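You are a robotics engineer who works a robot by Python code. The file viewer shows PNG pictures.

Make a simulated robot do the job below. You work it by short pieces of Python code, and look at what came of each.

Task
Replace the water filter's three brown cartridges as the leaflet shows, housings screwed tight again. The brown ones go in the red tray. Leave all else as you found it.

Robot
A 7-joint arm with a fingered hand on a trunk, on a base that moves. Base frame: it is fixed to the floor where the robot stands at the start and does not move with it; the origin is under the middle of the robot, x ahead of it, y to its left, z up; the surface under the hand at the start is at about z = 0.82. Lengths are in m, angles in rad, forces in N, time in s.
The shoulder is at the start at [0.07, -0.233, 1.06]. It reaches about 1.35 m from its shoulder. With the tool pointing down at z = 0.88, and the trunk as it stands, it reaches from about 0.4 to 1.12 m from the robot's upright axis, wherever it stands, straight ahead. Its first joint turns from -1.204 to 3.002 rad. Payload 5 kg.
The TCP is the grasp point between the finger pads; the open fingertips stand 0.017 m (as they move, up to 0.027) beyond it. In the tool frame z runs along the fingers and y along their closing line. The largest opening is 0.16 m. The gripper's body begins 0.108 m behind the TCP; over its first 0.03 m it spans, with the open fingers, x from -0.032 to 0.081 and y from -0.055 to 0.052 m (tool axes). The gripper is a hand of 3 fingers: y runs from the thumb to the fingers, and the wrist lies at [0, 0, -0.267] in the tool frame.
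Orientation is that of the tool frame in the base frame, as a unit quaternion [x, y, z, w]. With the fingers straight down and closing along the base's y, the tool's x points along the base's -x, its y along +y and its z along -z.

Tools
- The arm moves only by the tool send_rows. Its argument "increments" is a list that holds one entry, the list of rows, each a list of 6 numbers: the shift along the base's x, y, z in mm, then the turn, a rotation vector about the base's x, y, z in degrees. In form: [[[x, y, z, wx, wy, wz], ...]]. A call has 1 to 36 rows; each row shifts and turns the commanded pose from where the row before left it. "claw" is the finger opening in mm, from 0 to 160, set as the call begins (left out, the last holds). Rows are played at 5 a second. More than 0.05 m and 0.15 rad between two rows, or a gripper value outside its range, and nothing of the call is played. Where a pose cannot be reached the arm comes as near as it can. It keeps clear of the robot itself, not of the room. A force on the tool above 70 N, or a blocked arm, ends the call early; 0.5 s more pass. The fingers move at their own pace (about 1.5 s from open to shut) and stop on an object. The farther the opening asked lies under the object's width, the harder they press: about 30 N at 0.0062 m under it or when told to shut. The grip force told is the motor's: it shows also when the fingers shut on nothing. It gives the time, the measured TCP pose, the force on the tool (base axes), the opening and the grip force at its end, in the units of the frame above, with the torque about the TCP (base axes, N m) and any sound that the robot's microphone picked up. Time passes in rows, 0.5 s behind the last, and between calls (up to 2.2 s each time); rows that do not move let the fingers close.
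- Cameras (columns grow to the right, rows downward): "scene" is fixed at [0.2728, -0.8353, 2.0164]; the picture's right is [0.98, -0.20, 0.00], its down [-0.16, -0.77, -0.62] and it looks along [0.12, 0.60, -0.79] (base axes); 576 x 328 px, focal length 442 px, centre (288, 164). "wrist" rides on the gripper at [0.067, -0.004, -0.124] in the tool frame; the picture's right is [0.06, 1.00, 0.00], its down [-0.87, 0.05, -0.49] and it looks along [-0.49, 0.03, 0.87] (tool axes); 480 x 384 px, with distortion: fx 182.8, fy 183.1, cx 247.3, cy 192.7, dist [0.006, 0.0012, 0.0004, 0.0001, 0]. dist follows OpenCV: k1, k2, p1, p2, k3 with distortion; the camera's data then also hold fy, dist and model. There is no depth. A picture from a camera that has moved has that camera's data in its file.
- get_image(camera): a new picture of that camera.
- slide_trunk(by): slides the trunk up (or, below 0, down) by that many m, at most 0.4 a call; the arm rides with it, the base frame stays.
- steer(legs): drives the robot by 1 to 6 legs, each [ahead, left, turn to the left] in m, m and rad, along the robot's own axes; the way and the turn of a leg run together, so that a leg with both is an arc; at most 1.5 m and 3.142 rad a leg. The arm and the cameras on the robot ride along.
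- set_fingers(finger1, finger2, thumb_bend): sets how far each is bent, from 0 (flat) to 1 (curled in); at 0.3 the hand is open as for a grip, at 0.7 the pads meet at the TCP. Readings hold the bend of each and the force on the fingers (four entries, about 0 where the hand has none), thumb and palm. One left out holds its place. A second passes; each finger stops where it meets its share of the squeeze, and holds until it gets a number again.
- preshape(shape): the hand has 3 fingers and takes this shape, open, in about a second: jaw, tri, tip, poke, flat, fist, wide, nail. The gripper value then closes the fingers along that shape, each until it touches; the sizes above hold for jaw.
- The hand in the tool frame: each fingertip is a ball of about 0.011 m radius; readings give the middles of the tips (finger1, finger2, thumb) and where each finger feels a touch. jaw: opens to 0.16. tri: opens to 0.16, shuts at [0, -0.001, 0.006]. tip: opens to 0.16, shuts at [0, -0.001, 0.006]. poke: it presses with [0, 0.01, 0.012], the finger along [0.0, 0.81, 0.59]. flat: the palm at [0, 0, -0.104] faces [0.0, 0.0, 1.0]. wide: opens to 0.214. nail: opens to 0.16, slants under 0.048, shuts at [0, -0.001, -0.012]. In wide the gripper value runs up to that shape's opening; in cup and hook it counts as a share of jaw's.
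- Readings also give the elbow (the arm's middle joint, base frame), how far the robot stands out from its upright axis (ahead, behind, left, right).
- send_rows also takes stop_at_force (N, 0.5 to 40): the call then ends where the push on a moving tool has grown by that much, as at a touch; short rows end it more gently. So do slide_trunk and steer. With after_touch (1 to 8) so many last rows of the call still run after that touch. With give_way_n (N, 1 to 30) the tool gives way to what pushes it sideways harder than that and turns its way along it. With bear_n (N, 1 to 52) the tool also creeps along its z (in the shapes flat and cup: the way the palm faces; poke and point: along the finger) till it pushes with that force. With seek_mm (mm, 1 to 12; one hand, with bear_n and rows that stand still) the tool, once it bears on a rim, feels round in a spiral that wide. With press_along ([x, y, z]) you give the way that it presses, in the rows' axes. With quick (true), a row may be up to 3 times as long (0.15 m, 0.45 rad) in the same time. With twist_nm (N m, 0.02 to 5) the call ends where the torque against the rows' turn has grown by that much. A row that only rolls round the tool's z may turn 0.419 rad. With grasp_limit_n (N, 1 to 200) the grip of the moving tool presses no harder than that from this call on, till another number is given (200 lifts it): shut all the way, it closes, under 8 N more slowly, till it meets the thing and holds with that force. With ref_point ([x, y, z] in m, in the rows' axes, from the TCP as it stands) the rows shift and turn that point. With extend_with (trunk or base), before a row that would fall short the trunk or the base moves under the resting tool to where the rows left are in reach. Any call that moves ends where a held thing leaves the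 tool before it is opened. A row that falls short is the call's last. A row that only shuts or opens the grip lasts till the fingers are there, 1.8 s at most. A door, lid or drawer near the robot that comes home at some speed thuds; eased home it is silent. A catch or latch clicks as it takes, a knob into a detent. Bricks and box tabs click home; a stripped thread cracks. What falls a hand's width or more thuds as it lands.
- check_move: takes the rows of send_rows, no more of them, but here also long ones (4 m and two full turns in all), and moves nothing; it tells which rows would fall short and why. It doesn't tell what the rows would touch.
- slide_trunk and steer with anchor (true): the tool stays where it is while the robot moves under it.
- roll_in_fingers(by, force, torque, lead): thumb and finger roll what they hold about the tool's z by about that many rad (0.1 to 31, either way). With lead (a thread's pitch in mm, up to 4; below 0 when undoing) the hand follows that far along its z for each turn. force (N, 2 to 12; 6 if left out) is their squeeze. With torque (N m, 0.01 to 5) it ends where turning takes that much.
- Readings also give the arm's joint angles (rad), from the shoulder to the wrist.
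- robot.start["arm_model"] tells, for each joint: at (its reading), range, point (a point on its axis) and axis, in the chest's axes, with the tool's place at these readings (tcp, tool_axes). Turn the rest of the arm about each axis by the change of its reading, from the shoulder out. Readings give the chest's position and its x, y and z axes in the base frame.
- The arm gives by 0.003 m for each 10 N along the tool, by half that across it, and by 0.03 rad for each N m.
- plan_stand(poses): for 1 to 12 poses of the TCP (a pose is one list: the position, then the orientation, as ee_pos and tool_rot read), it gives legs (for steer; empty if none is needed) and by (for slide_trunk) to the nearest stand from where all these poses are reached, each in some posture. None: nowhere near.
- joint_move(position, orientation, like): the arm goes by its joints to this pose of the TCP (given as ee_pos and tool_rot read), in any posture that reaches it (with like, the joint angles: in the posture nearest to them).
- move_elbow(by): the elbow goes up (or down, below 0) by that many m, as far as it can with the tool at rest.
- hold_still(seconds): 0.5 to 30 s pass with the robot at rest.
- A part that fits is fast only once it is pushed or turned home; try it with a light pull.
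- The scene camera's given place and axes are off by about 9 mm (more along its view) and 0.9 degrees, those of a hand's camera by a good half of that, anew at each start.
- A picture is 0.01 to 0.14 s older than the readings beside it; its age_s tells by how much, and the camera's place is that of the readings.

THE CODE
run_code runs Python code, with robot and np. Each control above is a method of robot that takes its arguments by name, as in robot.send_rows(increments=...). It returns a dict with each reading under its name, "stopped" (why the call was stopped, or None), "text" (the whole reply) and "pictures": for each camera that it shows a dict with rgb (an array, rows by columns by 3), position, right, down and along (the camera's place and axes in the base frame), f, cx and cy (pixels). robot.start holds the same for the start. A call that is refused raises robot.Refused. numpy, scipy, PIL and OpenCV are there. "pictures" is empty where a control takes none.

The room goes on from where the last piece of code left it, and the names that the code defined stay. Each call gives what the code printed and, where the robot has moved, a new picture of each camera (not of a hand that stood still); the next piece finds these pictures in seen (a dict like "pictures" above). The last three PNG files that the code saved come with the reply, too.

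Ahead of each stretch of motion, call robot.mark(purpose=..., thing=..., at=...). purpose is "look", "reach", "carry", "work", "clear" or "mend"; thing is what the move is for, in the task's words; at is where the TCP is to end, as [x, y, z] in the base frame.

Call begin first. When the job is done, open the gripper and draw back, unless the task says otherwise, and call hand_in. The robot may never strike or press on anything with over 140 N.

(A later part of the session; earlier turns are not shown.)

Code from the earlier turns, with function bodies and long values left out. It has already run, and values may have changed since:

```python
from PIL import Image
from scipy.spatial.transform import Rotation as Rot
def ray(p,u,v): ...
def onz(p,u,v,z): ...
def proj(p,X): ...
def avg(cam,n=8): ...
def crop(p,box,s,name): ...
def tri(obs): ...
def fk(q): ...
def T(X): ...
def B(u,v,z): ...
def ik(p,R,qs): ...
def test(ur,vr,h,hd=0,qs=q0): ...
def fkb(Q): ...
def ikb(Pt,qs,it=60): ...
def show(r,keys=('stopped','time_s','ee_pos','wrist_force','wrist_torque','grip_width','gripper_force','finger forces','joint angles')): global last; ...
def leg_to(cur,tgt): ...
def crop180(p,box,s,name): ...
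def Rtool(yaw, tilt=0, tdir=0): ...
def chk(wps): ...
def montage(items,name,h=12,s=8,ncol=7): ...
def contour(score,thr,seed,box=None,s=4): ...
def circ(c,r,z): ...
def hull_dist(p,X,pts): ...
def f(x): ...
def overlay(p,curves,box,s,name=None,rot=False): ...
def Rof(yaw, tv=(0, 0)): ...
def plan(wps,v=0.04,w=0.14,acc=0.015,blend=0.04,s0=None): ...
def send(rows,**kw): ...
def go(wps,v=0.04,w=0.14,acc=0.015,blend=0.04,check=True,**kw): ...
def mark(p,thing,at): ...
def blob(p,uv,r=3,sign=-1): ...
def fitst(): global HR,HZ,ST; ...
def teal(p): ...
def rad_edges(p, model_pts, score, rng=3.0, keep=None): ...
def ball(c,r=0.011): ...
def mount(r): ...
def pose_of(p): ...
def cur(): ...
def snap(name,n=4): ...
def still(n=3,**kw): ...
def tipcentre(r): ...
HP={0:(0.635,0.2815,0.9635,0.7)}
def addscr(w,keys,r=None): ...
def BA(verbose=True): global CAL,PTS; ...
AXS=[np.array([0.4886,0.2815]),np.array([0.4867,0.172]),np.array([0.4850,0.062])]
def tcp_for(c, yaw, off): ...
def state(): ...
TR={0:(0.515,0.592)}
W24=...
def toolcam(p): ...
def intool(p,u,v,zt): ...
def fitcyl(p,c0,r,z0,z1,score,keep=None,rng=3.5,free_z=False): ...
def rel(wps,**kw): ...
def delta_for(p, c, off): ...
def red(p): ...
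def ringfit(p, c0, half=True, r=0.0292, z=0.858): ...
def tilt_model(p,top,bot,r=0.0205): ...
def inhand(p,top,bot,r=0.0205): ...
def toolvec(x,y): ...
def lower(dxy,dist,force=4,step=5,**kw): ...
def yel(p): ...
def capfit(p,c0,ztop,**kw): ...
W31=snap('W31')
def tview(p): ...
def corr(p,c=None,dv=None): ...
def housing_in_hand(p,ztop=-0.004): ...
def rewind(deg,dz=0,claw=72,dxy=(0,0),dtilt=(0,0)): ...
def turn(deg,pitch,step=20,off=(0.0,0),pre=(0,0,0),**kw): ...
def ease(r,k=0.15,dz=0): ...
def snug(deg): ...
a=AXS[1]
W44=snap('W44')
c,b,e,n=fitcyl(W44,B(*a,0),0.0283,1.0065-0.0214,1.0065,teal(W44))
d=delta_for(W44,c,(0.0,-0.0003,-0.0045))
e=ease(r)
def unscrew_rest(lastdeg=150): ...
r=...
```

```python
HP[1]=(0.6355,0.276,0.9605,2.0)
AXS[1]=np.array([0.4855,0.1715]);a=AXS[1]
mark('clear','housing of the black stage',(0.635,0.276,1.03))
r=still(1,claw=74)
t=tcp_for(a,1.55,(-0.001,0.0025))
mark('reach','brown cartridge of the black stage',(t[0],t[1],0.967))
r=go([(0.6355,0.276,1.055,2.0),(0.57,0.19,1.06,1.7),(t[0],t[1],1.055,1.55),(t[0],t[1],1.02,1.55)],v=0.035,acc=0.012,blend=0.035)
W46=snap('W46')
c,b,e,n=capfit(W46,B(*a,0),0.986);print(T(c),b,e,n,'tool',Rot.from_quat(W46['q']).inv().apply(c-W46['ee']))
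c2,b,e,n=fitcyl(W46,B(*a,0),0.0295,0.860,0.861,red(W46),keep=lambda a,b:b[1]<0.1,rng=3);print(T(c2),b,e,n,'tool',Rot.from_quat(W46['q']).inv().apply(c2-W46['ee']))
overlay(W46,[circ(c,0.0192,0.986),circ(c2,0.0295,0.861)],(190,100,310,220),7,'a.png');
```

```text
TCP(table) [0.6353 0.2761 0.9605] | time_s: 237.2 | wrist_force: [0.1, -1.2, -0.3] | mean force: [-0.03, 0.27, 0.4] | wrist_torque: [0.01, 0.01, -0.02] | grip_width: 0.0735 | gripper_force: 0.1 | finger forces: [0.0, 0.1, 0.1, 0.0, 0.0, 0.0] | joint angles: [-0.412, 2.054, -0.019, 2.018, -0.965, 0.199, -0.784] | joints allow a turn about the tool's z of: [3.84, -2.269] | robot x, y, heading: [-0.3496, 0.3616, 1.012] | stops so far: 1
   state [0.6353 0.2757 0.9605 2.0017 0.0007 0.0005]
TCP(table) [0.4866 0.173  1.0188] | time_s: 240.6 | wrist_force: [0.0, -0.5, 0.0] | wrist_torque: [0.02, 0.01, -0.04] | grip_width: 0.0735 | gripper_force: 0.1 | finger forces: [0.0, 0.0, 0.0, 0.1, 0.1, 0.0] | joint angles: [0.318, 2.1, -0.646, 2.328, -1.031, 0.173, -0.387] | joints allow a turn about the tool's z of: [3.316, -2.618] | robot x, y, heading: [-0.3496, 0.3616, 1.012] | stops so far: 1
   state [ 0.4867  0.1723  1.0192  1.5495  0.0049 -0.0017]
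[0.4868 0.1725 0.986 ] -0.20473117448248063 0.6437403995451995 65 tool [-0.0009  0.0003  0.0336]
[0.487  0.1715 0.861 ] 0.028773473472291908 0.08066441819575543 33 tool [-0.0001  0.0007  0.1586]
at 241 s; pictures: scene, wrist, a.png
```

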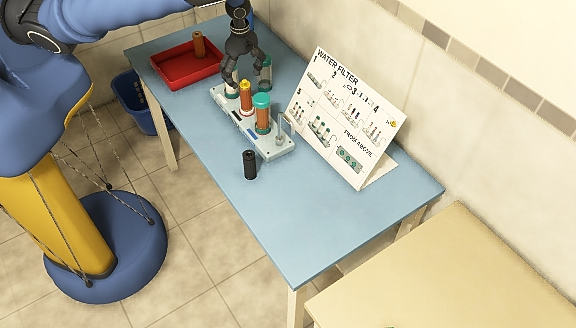

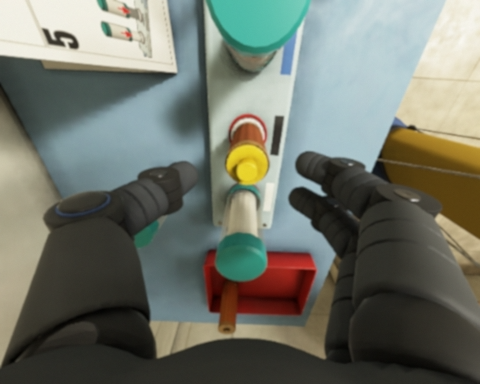

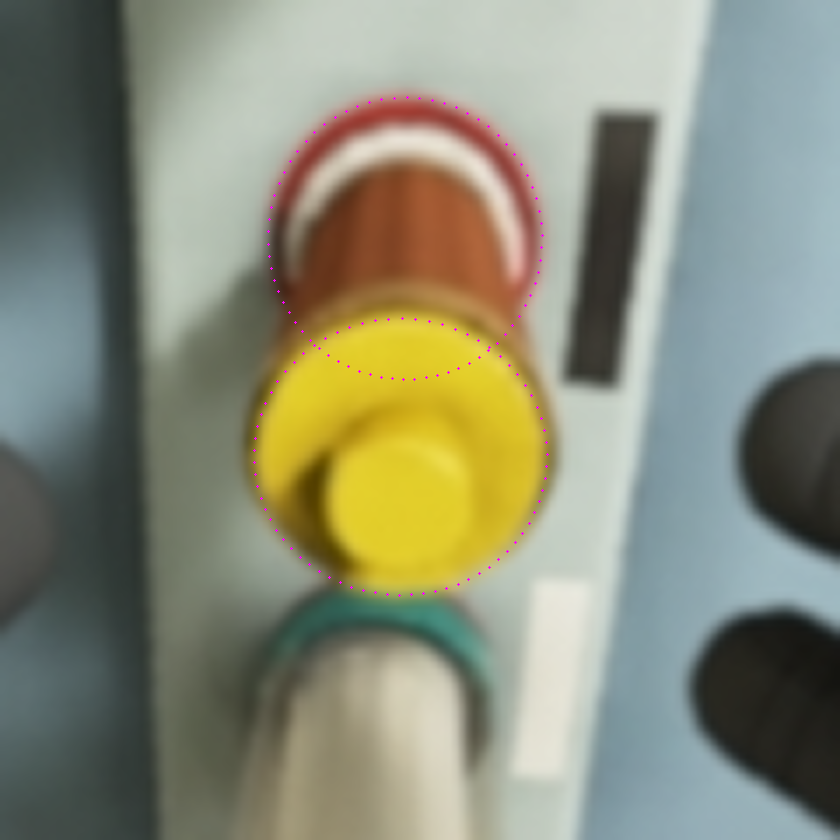

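```python
print([T(onz(corr(W24),*uv,0.826)).round(3) for uv in [(149,105),(426,69),(245,193)]],[T(onz(corr(W24),*uv,0.872)).round(3) for uv in [(90,80),(244,224)]])
d=delta_for(W46,c,(-0.001,0.0025,-0.019));print(d)
r=rel([(d[0],d[1],-0.012),d],v=0.018,acc=0.007,blend=0.01,check=False,claw=58)
r=still(1,claw=22,grasp_limit_n=25)
if r['gripper_force']<15: r=still(2)
print(r['fingertips'],tipcentre(r))
W47=snap('W47');overlay(W47,[],(190,100,310,240),6,'a.png')
mark('carry','brown cartridge of the black stage',(0.49,0.528,0.921))
s=state()
r=go([(s[0],s[1],1.145,1.55),(0.49,0.40,1.14,1.4),(0.49,0.528,1.06,1.3),(0.49,0.528,0.935,1.3)],v=0.035,acc=0.009,blend=[0.03,0.06,0.05])
if r:
    r=lower((0,0),24,force=2.5,step=4)
    W48=snap('W48');S13=avg('scene',4)
    overlay(S13,[],(140,10,290,140),7,'b.png')
```

```text
[array([0.565, 0.49 , 0.826]), array([0.33 , 0.649, 0.826]), array([0.557, 0.64 , 0.826])] [array([0.566, 0.461, 0.872]), array([0.569, 0.652, 0.872])]
[ 0.0024 -0.0002 -0.0526]
TCP(table) [0.4904 0.17   0.9657] | time_s: 242.4 | wrist_force: [0.6, 0.2, -0.4] | wrist_torque: [-0.01, 0.0, 0.0] | grip_width: 0.0572 | gripper_force: 0.1 | finger forces: [0.1, 0.0, 0.0, 0.1, 0.0, 0.0] | joint angles: [0.278, 2.023, -0.693, 2.3, -1.005, 0.079, -0.4] | joints allow a turn about the tool's z of: [3.316, -2.618] | robot x, y, heading: [-0.3496, 0.3616, 1.012] | stops so far: 1
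   state [0.4908 0.1696 0.9657 1.545  0.0013 0.0006]
TCP(table) [0.4903 0.17   0.9653] | time_s: 243.7 | wrist_force: [-0.1, 0.0, 0.0] | mean force: [-0.13, -0.07, 0.04] | wrist_torque: [-0.02, 0.06, -0.03] | grip_width: 0.0327 | gripper_force: 17.7 | finger forces: [10.6, 10.6, 0.0, 0.1, 20.2, 0.0] | touch: [[0.012, 0.0191, 0.0065], [-0.012, 0.0201, 0.0065], [-0.0013, -0.0169, 0.004]] | joint angles: [0.278, 2.023, -0.693, 2.3, -1.005, 0.079, -0.4] | joints allow a turn about the tool's z of: [3.316, -2.618] | robot x, y, heading: [-0.3496, 0.3616, 1.012] | stops so far: 1
   state [0.4907 0.1695 0.9653 1.545  0.0004 0.0007]
[[0.015, 0.0264, 0.0056], [-0.0152, 0.0266, 0.0066], [0.0004, -0.0257, 0.0038]] (array([-0.0003,  0.0026]), np.float64(0.028287851038715003))
TCP(table) [0.4915 0.5287 0.9359] | time_s: 248.9 | wrist_force: [-0.3, 1.1, -0.7] | wrist_torque: [0.01, -0.02, -0.03] | grip_width: 0.0321 | gripper_force: 24.7 | finger forces: [10.2, 11.1, 0.1, 0.1, 20.1, 0.0] | touch: [[0.0106, 0.0177, 0.0064], [-0.0117, 0.0189, 0.0055], [-0.0018, -0.0174, 0.0035]] | joint angles: [-0.855, 2.396, 0.466, 2.241, -0.838, 0.082, 0.546] | joints allow a turn about the tool's z of: [2.443, -3.491] | robot x, y, heading: [-0.3496, 0.3616, 1.012] | stops so far: 1
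   state [ 0.4905  0.5285  0.9363  1.2986 -0.0007 -0.0031]
TCP(table) [0.4891 0.5289 0.9179] | time_s: 250.7 | wrist_force: [0.3, 0.0, -1.3] | wrist_torque: [0.02, 0.0, 0.01] | grip_width: 0.0326 | gripper_force: 24.5 | finger forces: [10.8, 12.7, 0.1, 0.1, 22.3, 0.0] | touch: [[0.0121, 0.018, 0.0063], [-0.0125, 0.0192, 0.0064], [-0.0019, -0.0183, 0.0034]] | joint angles: [-0.89, 2.402, 0.461, 2.231, -0.819, 0.052, 0.541] | joints allow a turn about the tool's z of: [2.443, -3.491] | robot x, y, heading: [-0.3496, 0.3616, 1.012] | stops so far: 1 | stopped in row 6: the force on the tool changed by as much as was asked; the commanded pose now lies on the row's line, as far along as the tool got
   state [ 0.4898  0.5285  0.9174  1.2995 -0.0026 -0.0047]
at 251 s; pictures: scene, wrist, a.png, b.png
```

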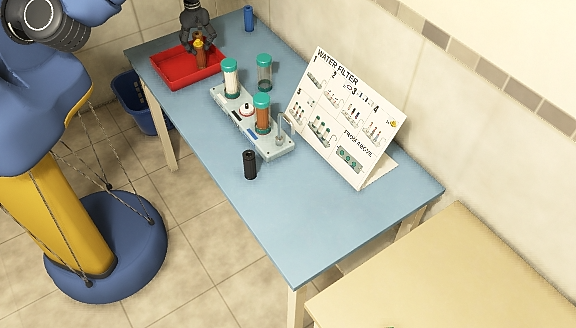

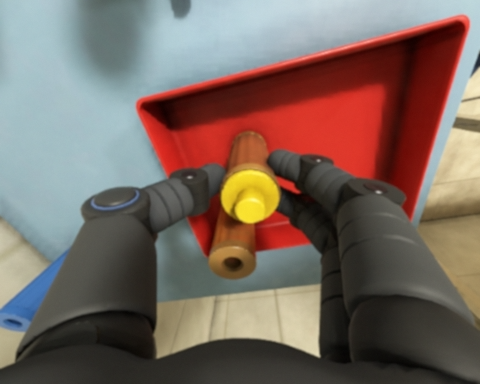

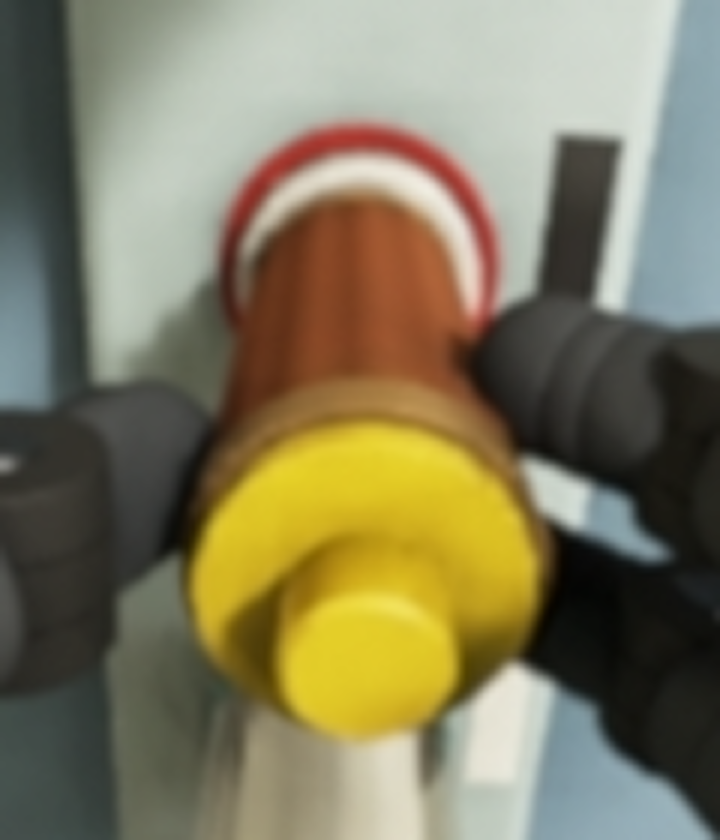

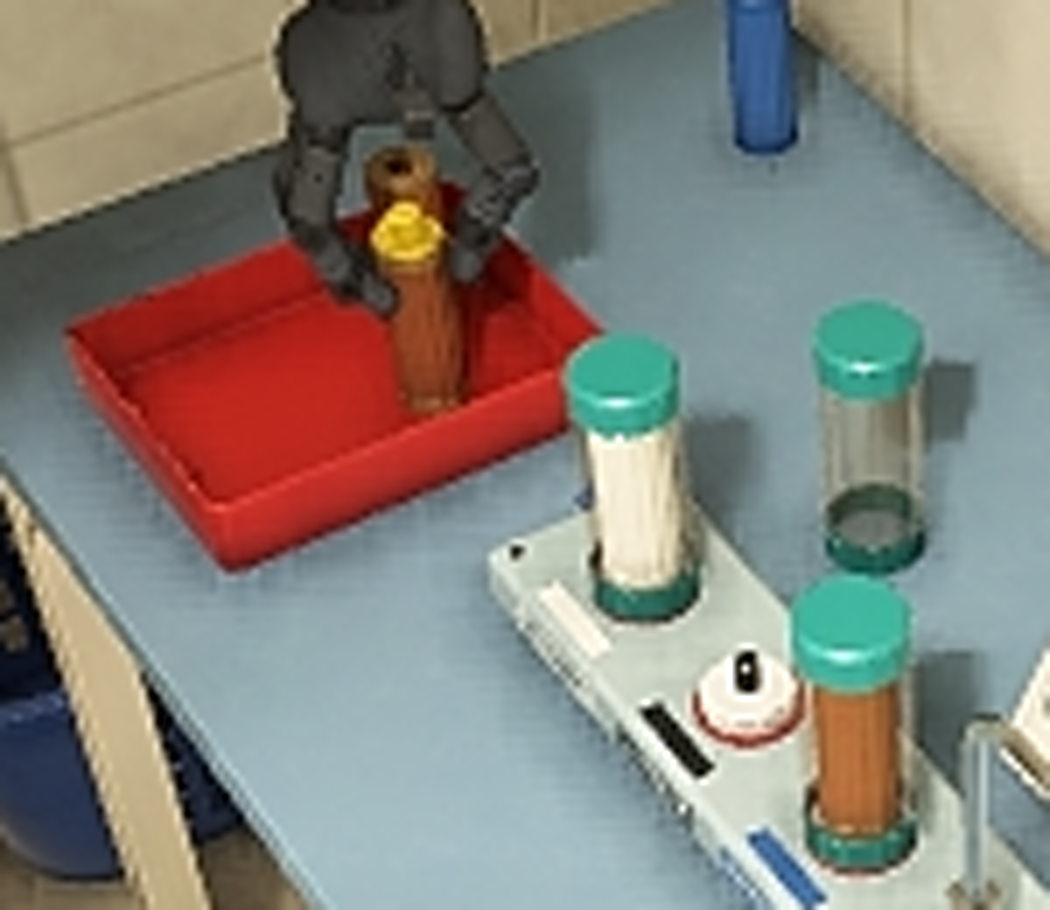

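```python
TR[1]=(0.4897,0.5285,0.9176,1.3)
mark('clear','brown cartridge of the black stage',(0.49,0.528,1.0))
r=still(1,claw=57)
t=tcp_for((0.3505,-0.064),0.9,(-0.001,0.0028))
mark('reach','new black cartridge',(t[0],t[1],0.916))
r=go([(0.49,0.528,1.0,1.3),(0.485,0.42,1.065,1.25),(0.47,0.18,1.065,1.1),(t[0],t[1],1.05,0.9),(t[0],t[1],0.965,0.9)],v=0.045,acc=0.013,blend=[0.03,0.06,0.1,0.05])
W49=snap('W49');S13=avg('scene',4)
g=-W49['rgb'].astype(float)[...,2]
c,b,e,n=fitcyl(W49,B(0.3505,-0.064,0),0.0205,0.821,0.932,g,free_z=True);print(T(c),b,e,n,'tool',Rot.from_quat(W49['q']).inv().apply(c-W49['ee']))
overlay(W49,[circ(c,0.0205,c[2]),circ(c,0.008,c[2]),circ(c,0.0205,c[2]-0.111)],(210,110,300,200),9,'a.png');
```

```text
TCP(table) [0.4897 0.5305 0.9171] | time_s: 252.0 | wrist_force: [0.1, -0.4, -0.1] | mean force: [0.14, -0.15, -0.2] | wrist_torque: [0.01, 0.03, -0.02] | grip_width: 0.057 | gripper_force: 0.1 | finger forces: [0.0, 0.0, 0.0, 0.1, 0.2, 0.0] | joint angles: [-0.892, 2.403, 0.461, 2.231, -0.819, 0.052, 0.543] | joints allow a turn about the tool's z of: [2.443, -3.491] | robot x, y, heading: [-0.3496, 0.3616, 1.012] | stops so far: 1
   state [ 0.4891  0.5299  0.9174  1.3003 -0.0007 -0.0024]
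TCP(table) [ 0.35   -0.0684  0.9643] | time_s: 257.7 | wrist_force: [0.7, -1.0, 0.3] | wrist_torque: [-0.03, 0.03, -0.01] | grip_width: 0.0573 | gripper_force: 0.0 | finger forces: [0.1, 0.0, 0.0, 0.0, 0.1, 0.0] | joint angles: [0.684, 2.377, -1.456, 2.279, -0.77, 0.122, -0.291] | joints allow a turn about the tool's z of: [3.316, -2.793] | robot x, y, heading: [-0.3496, 0.3616, 1.012] | stops so far: 1
   state [ 0.3508 -0.0686  0.964   0.8958 -0.0001  0.0021]
[ 0.3529 -0.0651  0.9297] -0.023776062490186094 0.20268157429674583 86 tool [-0.0037  0.0011  0.034 ]
at 258 s; pictures: scene, wrist, a.png
```

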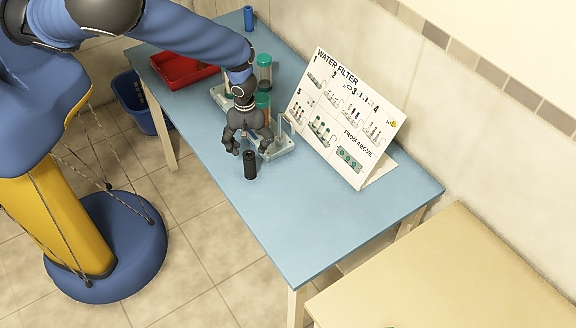

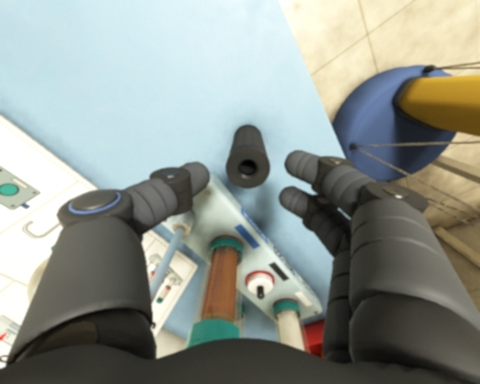

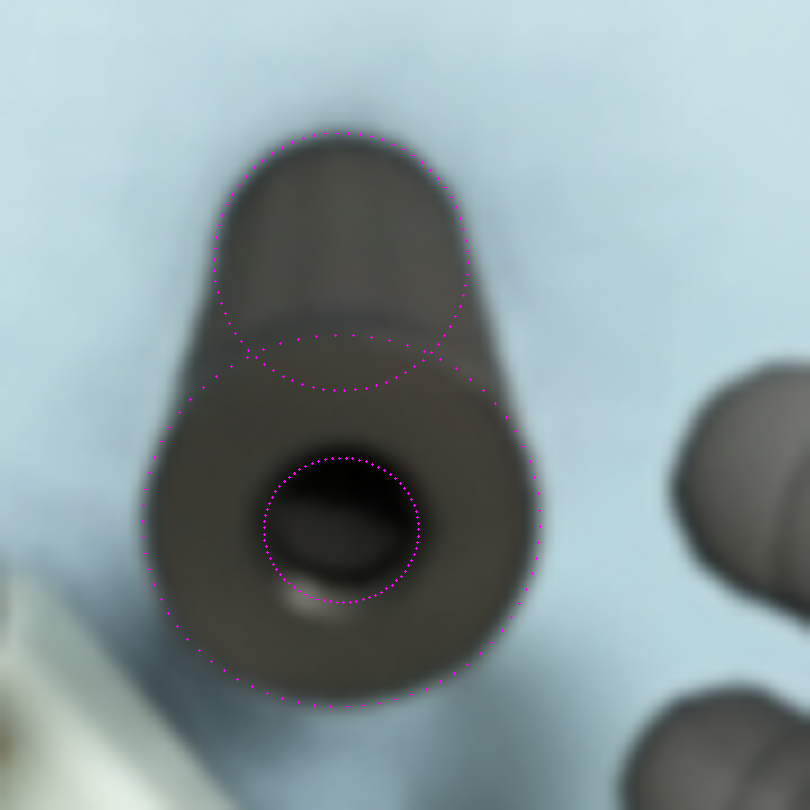

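```python
d=delta_for(W49,c,(-0.0012,0.0028,-0.015));print(d)
r=rel([(d[0],d[1],-0.012),d],v=0.018,acc=0.007,blend=0.01,check=False)
r=still(1,claw=22,grasp_limit_n=25)
if r['gripper_force']<12: r=still(2)
print(r['fingertips'],tipcentre(r))
W50=snap('W50')
a=np.array([0.4862,0.1715]);t=tcp_for(a,1.55,(-0.001,0.0025));s=state()
mark('carry','new black cartridge',(t[0],t[1],0.968))
r=go([(s[0],s[1],1.0,0.9),(0.39,0.06,1.04,1.25),(0.43,0.155,1.035,1.5),(t[0],t[1],1.03,1.55),(t[0],t[1],1.005,1.55)],v=0.035,acc=0.011,blend=[0.04,0.05,0.03,0.015])
W51=snap('W51');S14=avg('scene',4)
o=np.hstack([overlay(w,[],(205,105,295,230),6) for w in (W47,W50,W51)]);Image.fromarray(o).save('a.png')
overlay(S14,[],(215,50,285,130),11,'b.png');
```

```text
[ 0.0029  0.0009 -0.049 ]
TCP(table) [ 0.3537 -0.0665  0.9156] | time_s: 259.1 | wrist_force: [-0.5, -0.2, -0.6] | wrist_torque: [0.06, -0.02, 0.0] | grip_width: 0.0573 | gripper_force: 0.1 | finger forces: [0.0, 0.0, 0.1, 0.0, 0.0, 0.0] | joint angles: [0.7, 2.299, -1.527, 2.251, -0.733, 0.051, -0.295] | joints allow a turn about the tool's z of: [3.316, -2.793] | robot x, y, heading: [-0.3496, 0.3616, 1.012] | stops so far: 1
   state [ 0.3541 -0.0668  0.9161  0.8956 -0.001   0.003 ]
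TCP(table) [ 0.354  -0.0665  0.9152] | time_s: 260.2 | wrist_force: [-0.6, -0.5, 0.4] | mean force: [0.03, -0.04, 0.21] | wrist_torque: [0.03, 0.0, 0.02] | grip_width: 0.0325 | gripper_force: 25.0 | finger forces: [10.8, 10.2, 0.0, 0.0, 21.1, 0.0] | touch: [[0.0119, 0.0199, 0.0058], [-0.0136, 0.0197, 0.0064], [-0.0003, -0.0167, 0.0036]] | joint angles: [0.7, 2.299, -1.527, 2.251, -0.733, 0.051, -0.295] | joints allow a turn about the tool's z of: [3.316, -2.793] | robot x, y, heading: [-0.3496, 0.3616, 1.012] | stops so far: 1
   state [ 0.3544 -0.0669  0.9157  0.8957 -0.0013  0.0026]
[[0.0145, 0.026, 0.0054], [-0.0148, 0.0276, 0.0059], [0.0004, -0.0258, 0.0043]] (array([-0.0015,  0.0025]), np.float64(0.02839149208396472))
TCP(table) [0.4903 0.1713 1.0044] | time_s: 264.2 | wrist_force: [-0.6, -0.1, -1.0] | wrist_torque: [0.0, 0.01, 0.0] | grip_width: 0.0318 | gripper_force: 24.5 | finger forces: [11.6, 11.3, 0.0, 0.0, 22.5, 0.0] | touch: [[0.0124, 0.0192, 0.0056], [-0.0134, 0.0187, 0.006], [-0.0002, -0.0169, 0.0047]] | joint angles: [0.321, 2.068, -0.656, 2.318, -1.047, 0.148, -0.401] | joints allow a turn about the tool's z of: [3.316, -2.618] | robot x, y, heading: [-0.3496, 0.3616, 1.012] | stops so far: 1
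   state [ 0.4893  0.1712  1.0042  1.5589  0.0002 -0.0032]
at 264 s; pictures: scene, wrist, a.png, b.png
```

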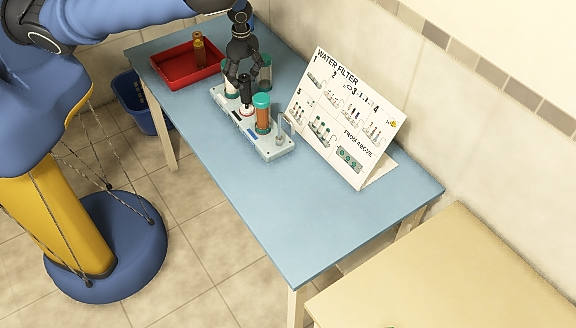

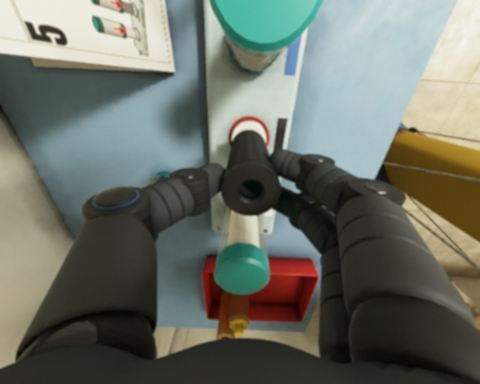

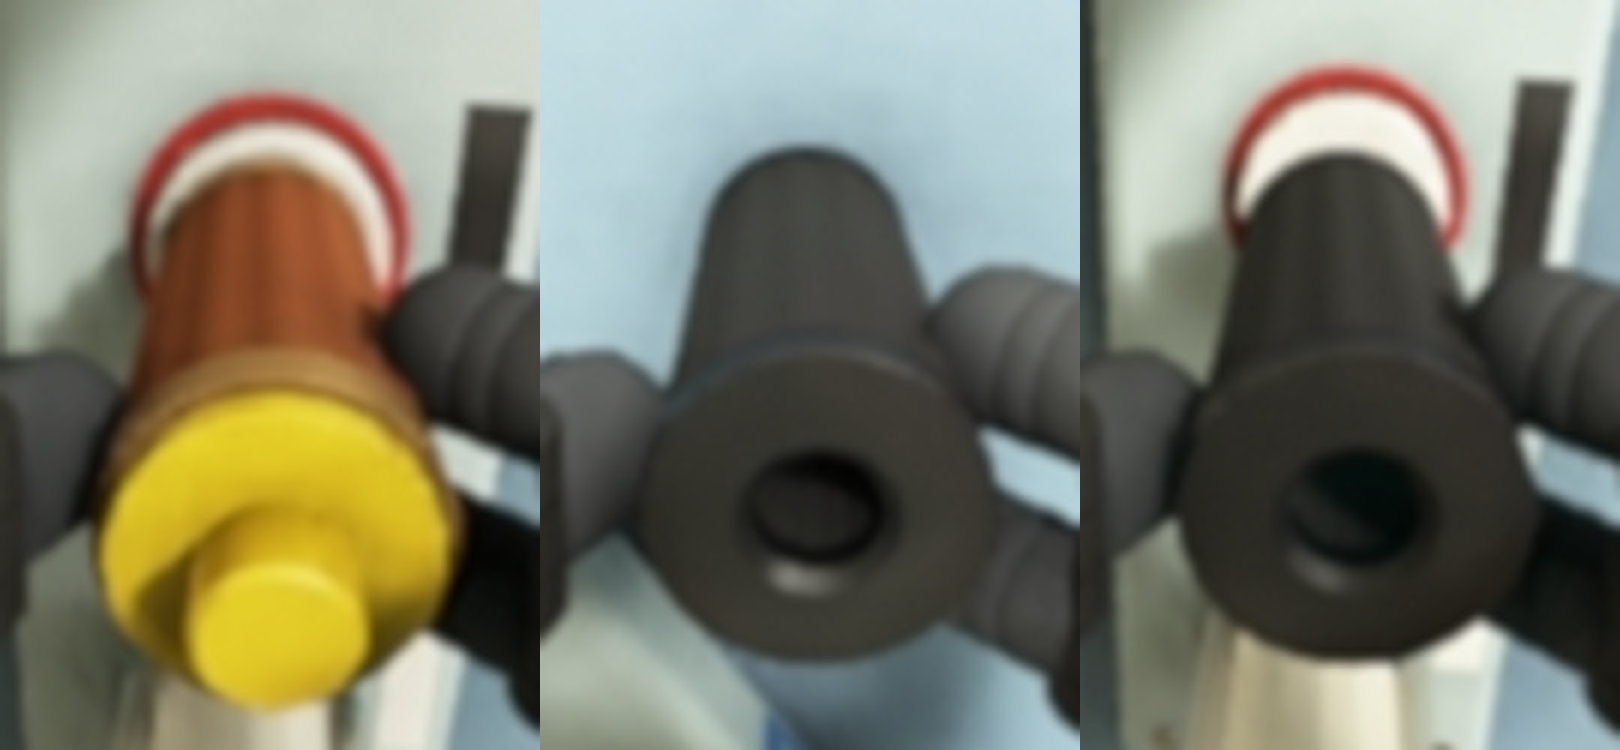

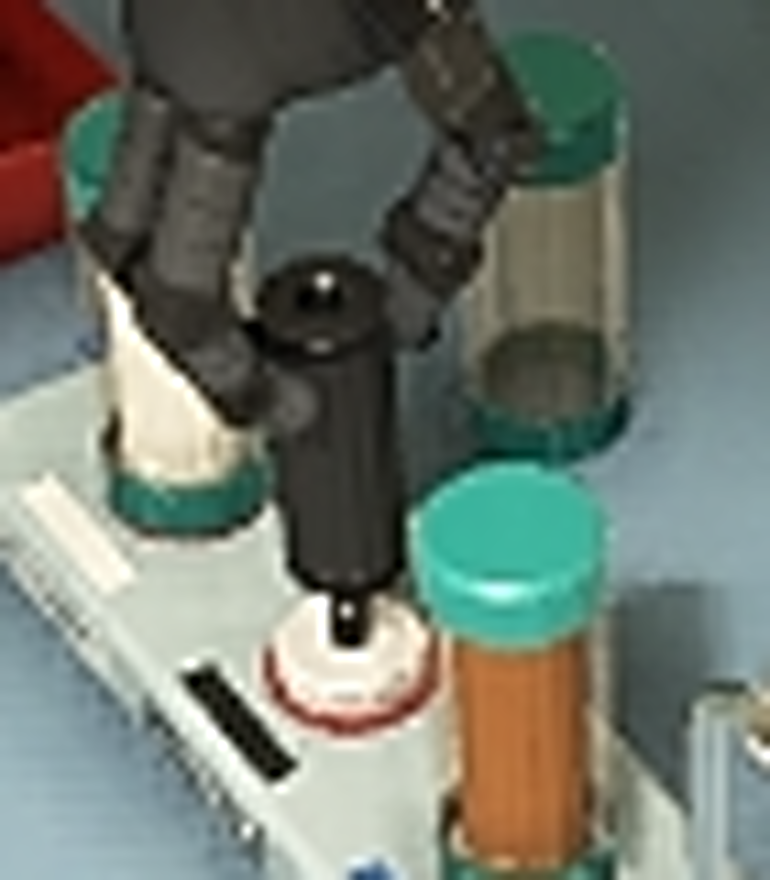

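```python
def foot(p,score,z=0.0965):
    c,b,e,n=fitcyl(tview(p),(-0.001,0.0025),0.0205,z,z-0.002,score,keep=lambda a,b:b[1]<-0.25,rng=2.5);return c,round(e,2),n
def ringtool(p,a):
    c2,b,e,n=fitcyl(p,B(*a,0),0.0295,0.860,0.861,red(p),keep=lambda a,b:b[1]<0.1,rng=3);return Rot.from_quat(p['q']).inv().apply(c2-p['ee']),T(c2),round(e,2),n
dark=lambda p:-p['rgb'].astype(float)[...,2]
print('seated brown',foot(W47,dark(W47),0.0935),ringtool(W47,a))
f=foot(W51,dark(W51));g=ringtool(W51,a);print(f,g)
tl=Rot.from_quat(W51['q']).inv().apply([0,0,-1])
dd=g[0][:2]-f[0][:2]-tl[:2]*0.05;print(dd)
mark('work','seat the new black cartridge',(0.489,0.171,0.968))
if np.linalg.norm(dd)<0.004:
    r=lower(toolvec(*dd),45,force=7)
    W52=snap('W52');S14=avg('scene',4)
    print(foot(W52,dark(W52)),ringtool(W52,a))
    o=np.hstack([overlay(w,[],(205,105,295,230),6) for w in (W47,W52)]);Image.fromarray(o).save('a.png')
    overlay(S14,[],(215,50,285,130),11,'b.png')
```

```text
seated brown (array([-0.0021,  0.0025,  0.0915]), 0.2, 22) (array([-0.0014,  0.0033,  0.1042]), array([0.4877, 0.1706, 0.861 ]), 0.06, 39)
(array([-0.0014,  0.0017,  0.0945]), 0.11, 22) (array([-0.0012,  0.0025,  0.1431]), array([0.4859, 0.1719, 0.861 ]), 0.14, 36)
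[0.0004 0.0008]
TCP(table) [0.489  0.1699 0.9662] | time_s: 266.6 | wrist_force: [0.0, 1.0, 1.2] | wrist_torque: [0.05, 0.0, -0.06] | grip_width: 0.0319 | gripper_force: 24.8 | finger forces: [12.0, 11.9, 0.1, 0.1, 23.5, 0.0] | touch: [[0.0122, 0.0189, 0.0052], [-0.0132, 0.0189, 0.006], [-0.0008, -0.0181, 0.0041]] | joint angles: [0.3, 2.021, -0.698, 2.306, -1.023, 0.082, -0.412] | joints allow a turn about the tool's z of: [3.316, -2.618] | robot x, y, heading: [-0.3496, 0.3616, 1.012] | stops so far: 1 | stopped in row 9: the force on the tool changed by as much as was asked; the commanded pose now lies on the row's line, as far along as the tool got
   state [0.4887 0.1698 0.9671 1.5569 0.0004 0.001 ]
(array([-0.0021,  0.0024,  0.0945]), 0.2, 22) (array([-0.0017,  0.002 ,  0.107 ]), array([0.4865, 0.1715, 0.861 ]), 0.07, 40)
at 267 s; pictures: scene, wrist, a.png, b.png
```

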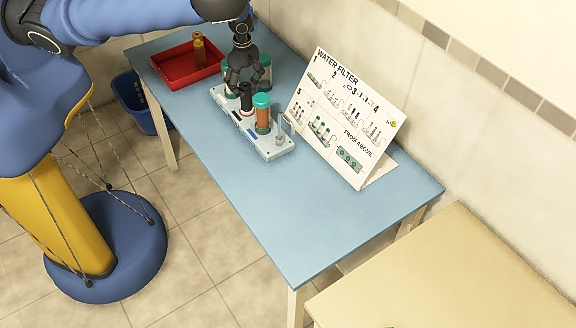

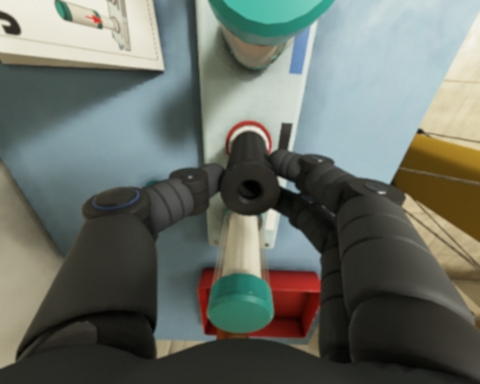

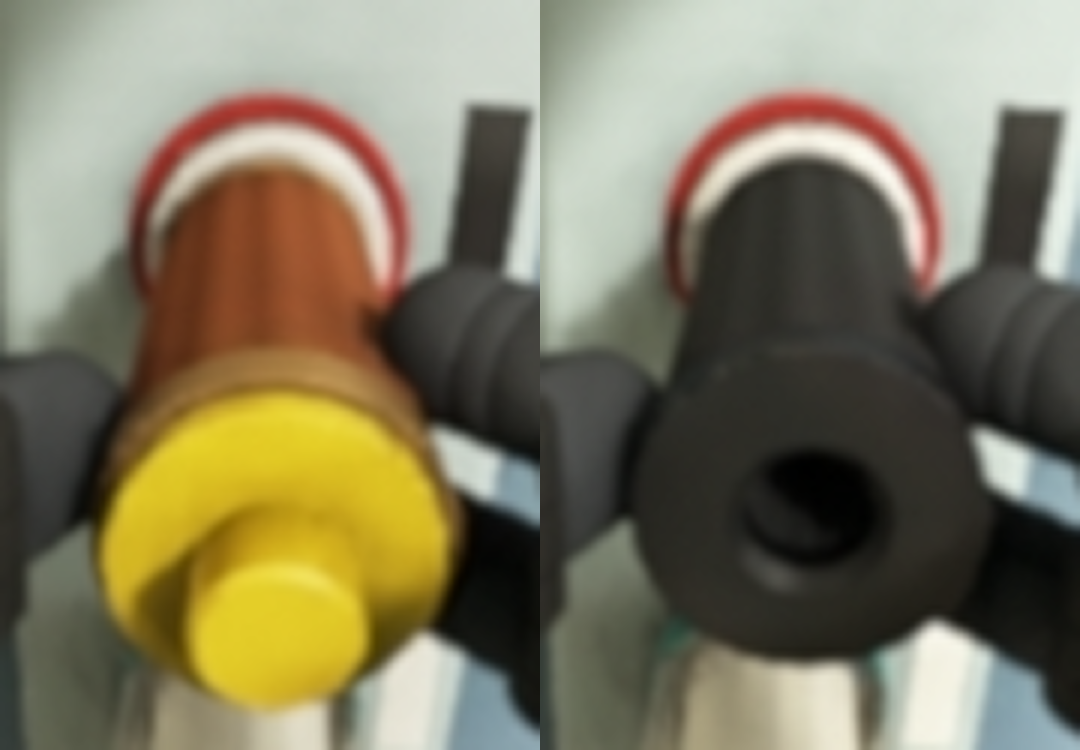

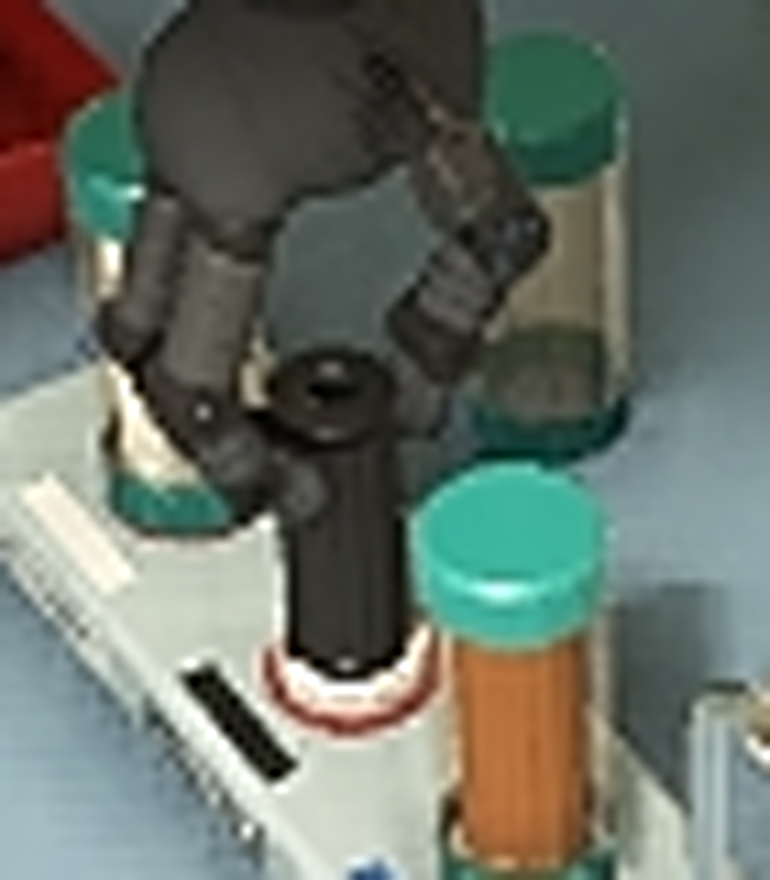

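```python
mark('clear','new black cartridge',(0.489,0.17,1.04))
r=still(1,claw=55)
cp=(0.4871,0.5307);t=tcp_for(cp,1.3,(-0.001,0.0045))
mark('reach','yellow cap on the brown cartridge in the tray',(t[0],t[1],0.959))
r=go([(0.489,0.170,1.07,1.55),(0.49,0.44,1.065,1.35),(t[0],t[1],1.04,1.3),(t[0],t[1],0.99,1.3)],v=0.04,acc=0.013,blend=[0.035,0.05,0.03])
W53=snap('W53');S14=avg('scene',4)
c,b,e,n=capfit(W53,B(*cp,0),0.9384);print(T(c),b,e,n,'tool',Rot.from_quat(W53['q']).inv().apply(c-W53['ee']))
cz,b,e,n=capfit(W53,B(*cp,0),0.9384,free_z=True);print(T(cz),b,e,n)
p=W46;cz,b,e,n=capfit(p,B(*a,0),0.986,free_z=True);print(T(cz),b,e,n)
overlay(W53,[circ(c,0.0192,c[2]),circ(c,0.009,c[2]+0.016)],(205,115,295,205),9,'a.png');
```

```text
TCP(table) [0.4886 0.1696 0.9663] | time_s: 267.9 | wrist_force: [0.2, -0.4, -0.2] | mean force: [0.06, 0.4, 0.58] | wrist_torque: [0.01, 0.0, 0.04] | grip_width: 0.0545 | gripper_force: 0.0 | finger forces: [0.1, 0.0, 0.0, 0.1, 0.1, 0.0] | joint angles: [0.298, 2.019, -0.696, 2.306, -1.025, 0.082, -0.41] | joints allow a turn about the tool's z of: [3.316, -2.618] | robot x, y, heading: [-0.3496, 0.3616, 1.012] | stops so far: 1
   state [ 0.4883  0.1695  0.9672  1.5569  0.0003 -0.001 ]
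TCP(table) [0.4915 0.5287 0.9904] | time_s: 271.7 | wrist_force: [0.0, -0.1, 0.4] | wrist_torque: [0.0, 0.02, -0.01] | grip_width: 0.055 | gripper_force: 0.1 | finger forces: [0.0, 0.0, 0.0, 0.1, 0.0, 0.1] | joint angles: [-0.773, 2.356, 0.518, 2.257, -0.927, 0.168, 0.541] | joints allow a turn about the tool's z of: [2.443, -3.491] | robot x, y, heading: [-0.3496, 0.3616, 1.012] | stops so far: 1
   state [ 0.4912  0.5288  0.9906  1.3005 -0.0034 -0.0033]
[0.4875 0.5304 0.9384] -0.08746504810026014 1.1453576571795026 60 tool [-0.0009  0.0035  0.0524]
[0.4875 0.5308 0.9371] -0.006691348044474432 1.2486025999692847 59
[0.4868 0.1732 0.9842] -0.006414749563003076 0.6581416597559422 64
at 272 s; pictures: scene, wrist, a.png
```

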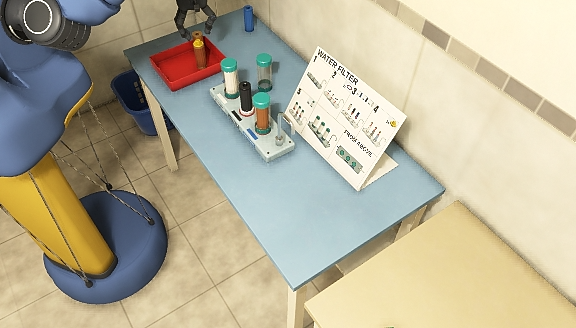

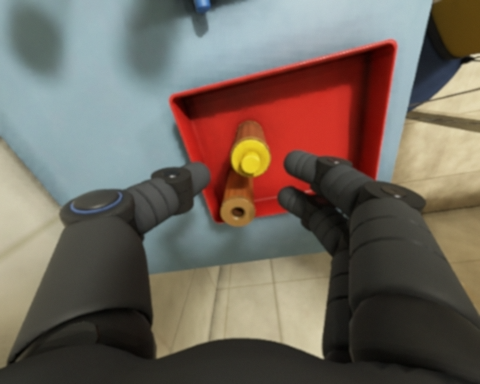

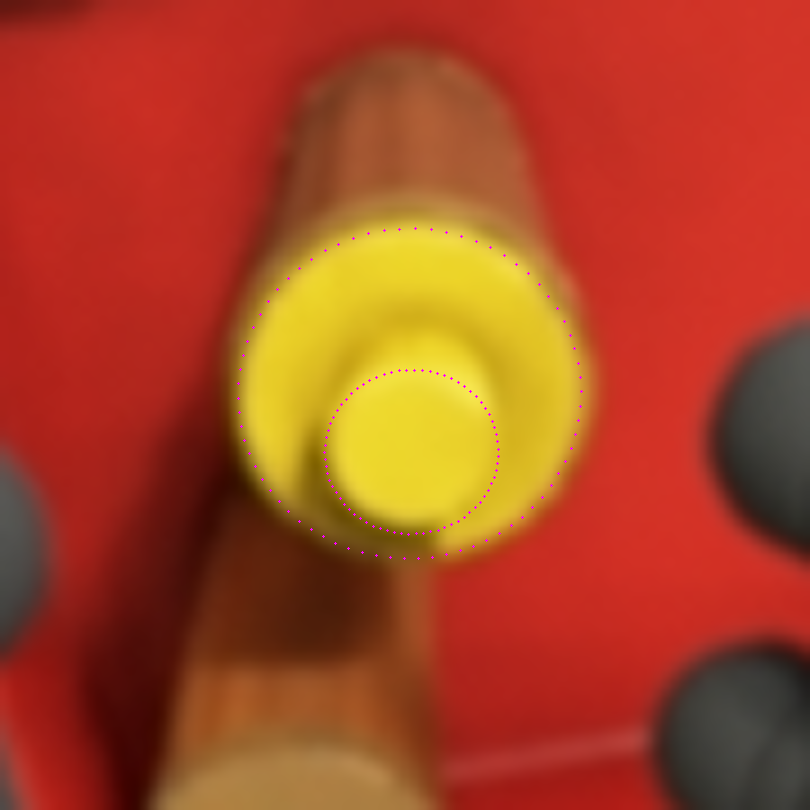

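```python
d=delta_for(W53,c,(-0.0007,0.0043,0.0205));print(d)
r=rel([d],v=0.014,acc=0.006,check=False,claw=27)
r=still(5,claw=0,grasp_limit_n=14);print(r['fingertips'],tipcentre(r))
W54=snap('W54')
ok=r['gripper_force']>8 and r['grip_width']<0.008
if ok:
    t=tcp_for(a,1.55,(-0.0008,0.0047))
    mark('carry','yellow cap onto the black cartridge',(t[0],t[1],1.006))
    r=send([[0,0,3,0,0,0],[0,0,7,0,0,0],[0,0,10,0,0,0],[0,0,6,0,0,0]])
W55=snap('W55');S14=avg('scene',4)
o=np.hstack([overlay(w,[],(205,110,295,230),6) for w in (W31,W54,W55)]);Image.fromarray(o).save('a.png')
overlay(S14,[],(160,0,240,90),10,'b.png');
```

```text
[ 0.0006 -0.0002 -0.0319]
TCP(table) [0.4913 0.5288 0.9582] | time_s: 273.1 | wrist_force: [0.0, -0.2, 0.1] | wrist_torque: [-0.02, -0.01, -0.03] | grip_width: 0.0275 | gripper_force: 0.0 | finger forces: [0.1, 0.1, 0.0, 0.0, 0.1, 0.0] | joint angles: [-0.833, 2.363, 0.508, 2.244, -0.894, 0.113, 0.538] | joints allow a turn about the tool's z of: [2.443, -3.491] | robot x, y, heading: [-0.3496, 0.3616, 1.012] | stops so far: 1
   state [ 0.4913  0.5288  0.9585  1.3022 -0.0023 -0.0013]
TCP(table) [0.4915 0.5289 0.9581] | time_s: 274.8 | wrist_force: [0.1, -0.2, -0.1] | mean force: [-0.2, 0.04, 0.25] | wrist_torque: [-0.01, 0.0, 0.0] | grip_width: 0.0117 | gripper_force: 9.8 | finger forces: [2.7, 3.5, 0.1, 0.0, 5.5, 0.0] | touch: [[0.0092, 0.0118, 0.007], [-0.0085, 0.0142, 0.0075], [-0.0017, -0.0044, 0.0074]] | joint angles: [-0.833, 2.363, 0.508, 2.244, -0.894, 0.113, 0.538] | joints allow a turn about the tool's z of: [2.443, -3.491] | robot x, y, heading: [-0.3496, 0.3616, 1.012] | stops so far: 1
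   state [ 0.4914  0.5288  0.9584  1.3022 -0.0023 -0.0013]
[[0.0154, 0.0151, 0.0054], [-0.0146, 0.0179, 0.0052], [0.0004, -0.0108, 0.0036]] (array([-0.0005,  0.007 ]), np.float64(0.017828806688203577))
at 275 s; pictures: scene, wrist, a.png, b.png
```

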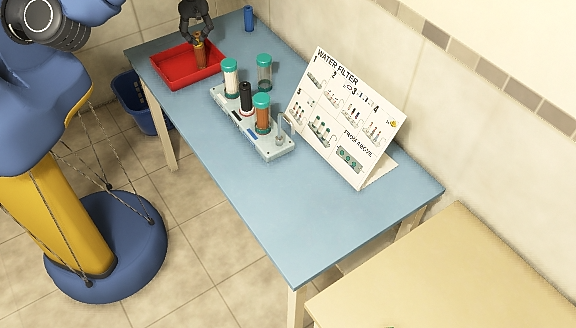

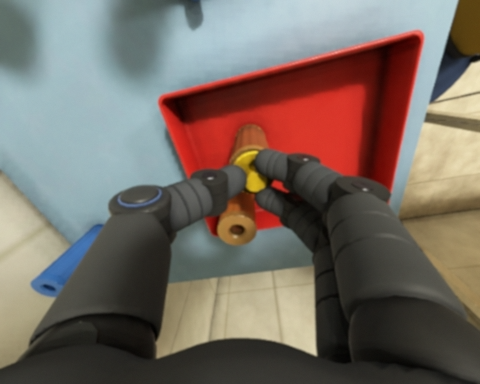

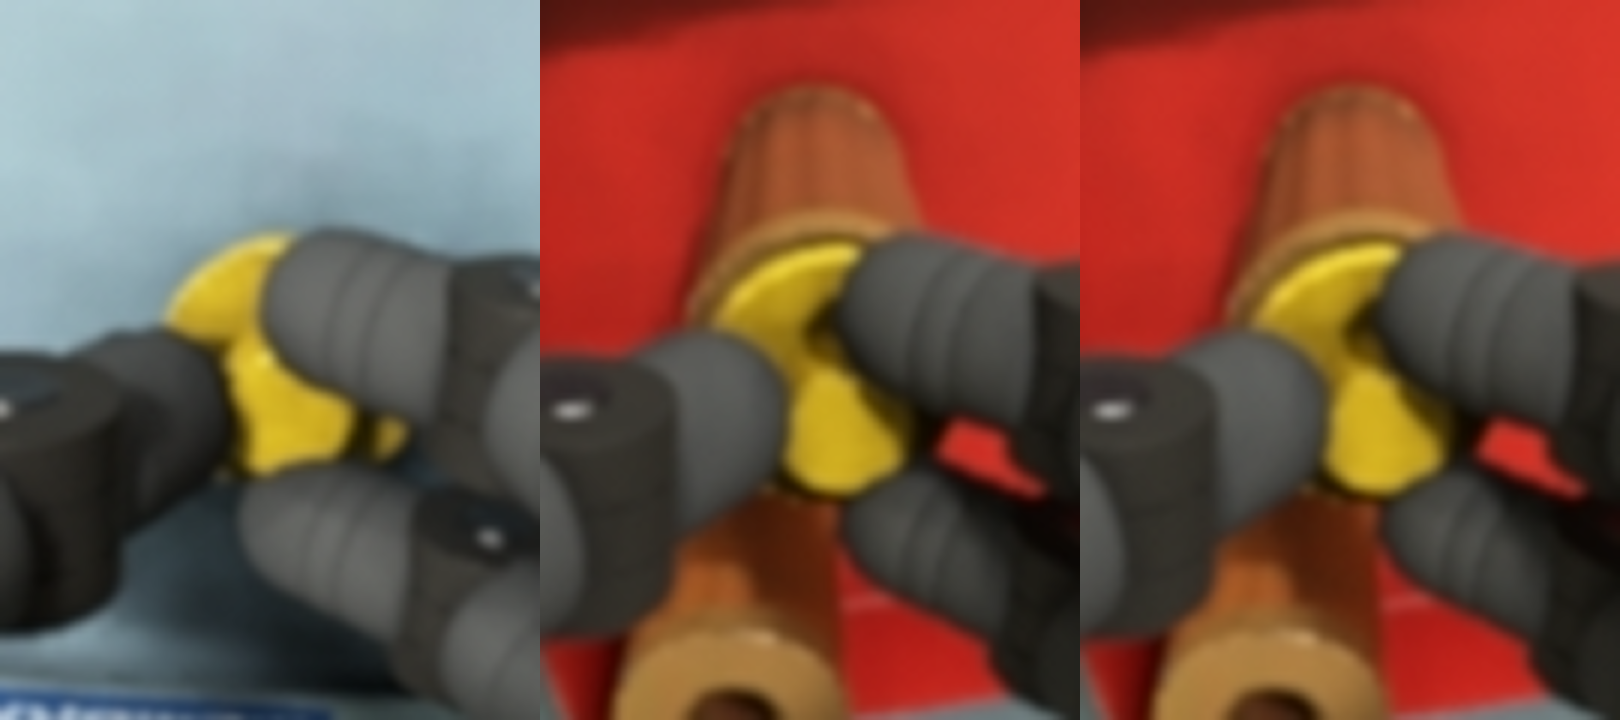

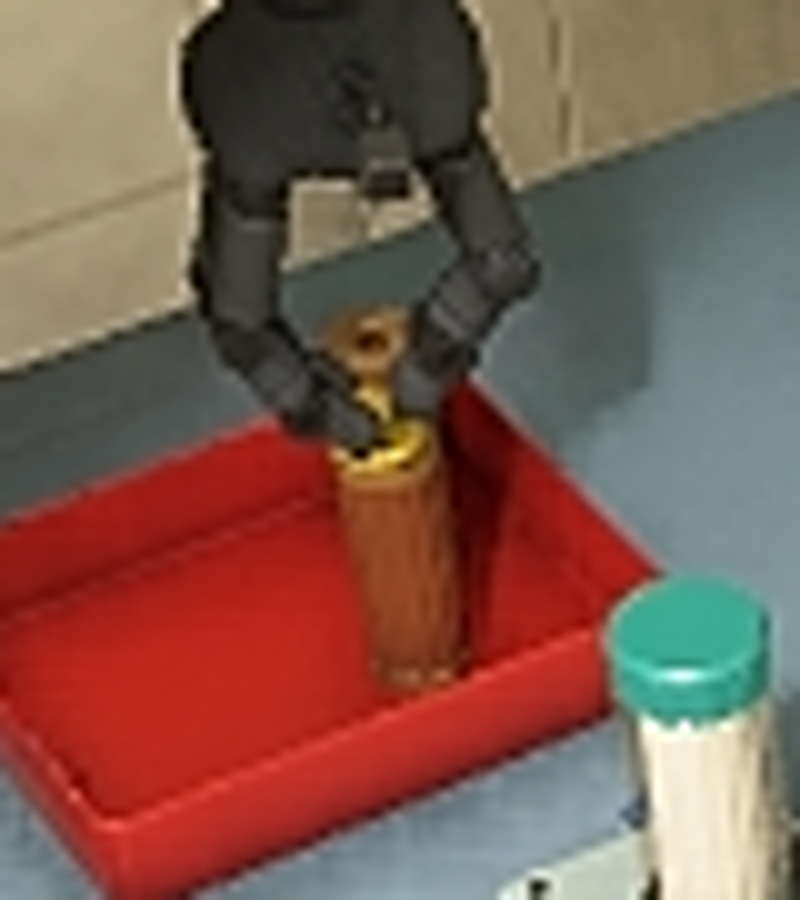

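```python
t=tcp_for(a,1.55,(-0.0008,0.0047))
mark('carry','yellow cap onto the black cartridge',(t[0],t[1],1.006))
r=send([[0]*6,[0]*6,[0,0,2,0,0,0],[0,0,5,0,0,0],[0,0,8,0,0,0],[0,0,7,0,0,0],[0,0,4,0,0,0]]);print(r['fingertips'],tipcentre(r))
W55=snap('W55');S14=avg('scene',4)
o=np.hstack([overlay(w,[],(205,110,295,230),6) for w in (W31,W54,W55)]);Image.fromarray(o).save('a.png')
overlay(S14,[],(160,0,240,90),10,'b.png');
```

```text
TCP(table) [0.4909 0.5284 0.985 ] | time_s: 276.8 | wrist_force: [0.1, 0.2, -0.1] | wrist_torque: [-0.01, 0.01, 0.01] | grip_width: 0.0108 | gripper_force: 10.0 | finger forces: [2.6, 3.7, 0.0, 0.1, 5.5, 0.0] | touch: [[0.0082, 0.0114, 0.0058], [-0.0078, 0.0139, 0.0054], [-0.0018, -0.0026, 0.0059]] | joint angles: [-0.78, 2.36, 0.511, 2.253, -0.916, 0.157, 0.541] | joints allow a turn about the tool's z of: [2.443, -3.491] | robot x, y, heading: [-0.3496, 0.3616, 1.012] | stops so far: 1
   state [ 0.491   0.5286  0.9851  1.3014 -0.0034 -0.0014]
[[0.0149, 0.0157, 0.0059], [-0.0146, 0.0179, 0.0052], [-0.0002, -0.0109, 0.0036]] (array([-0.0006,  0.0069]), np.float64(0.017810297542390052))
at 277 s; pictures: scene, wrist, a.png, b.png
```

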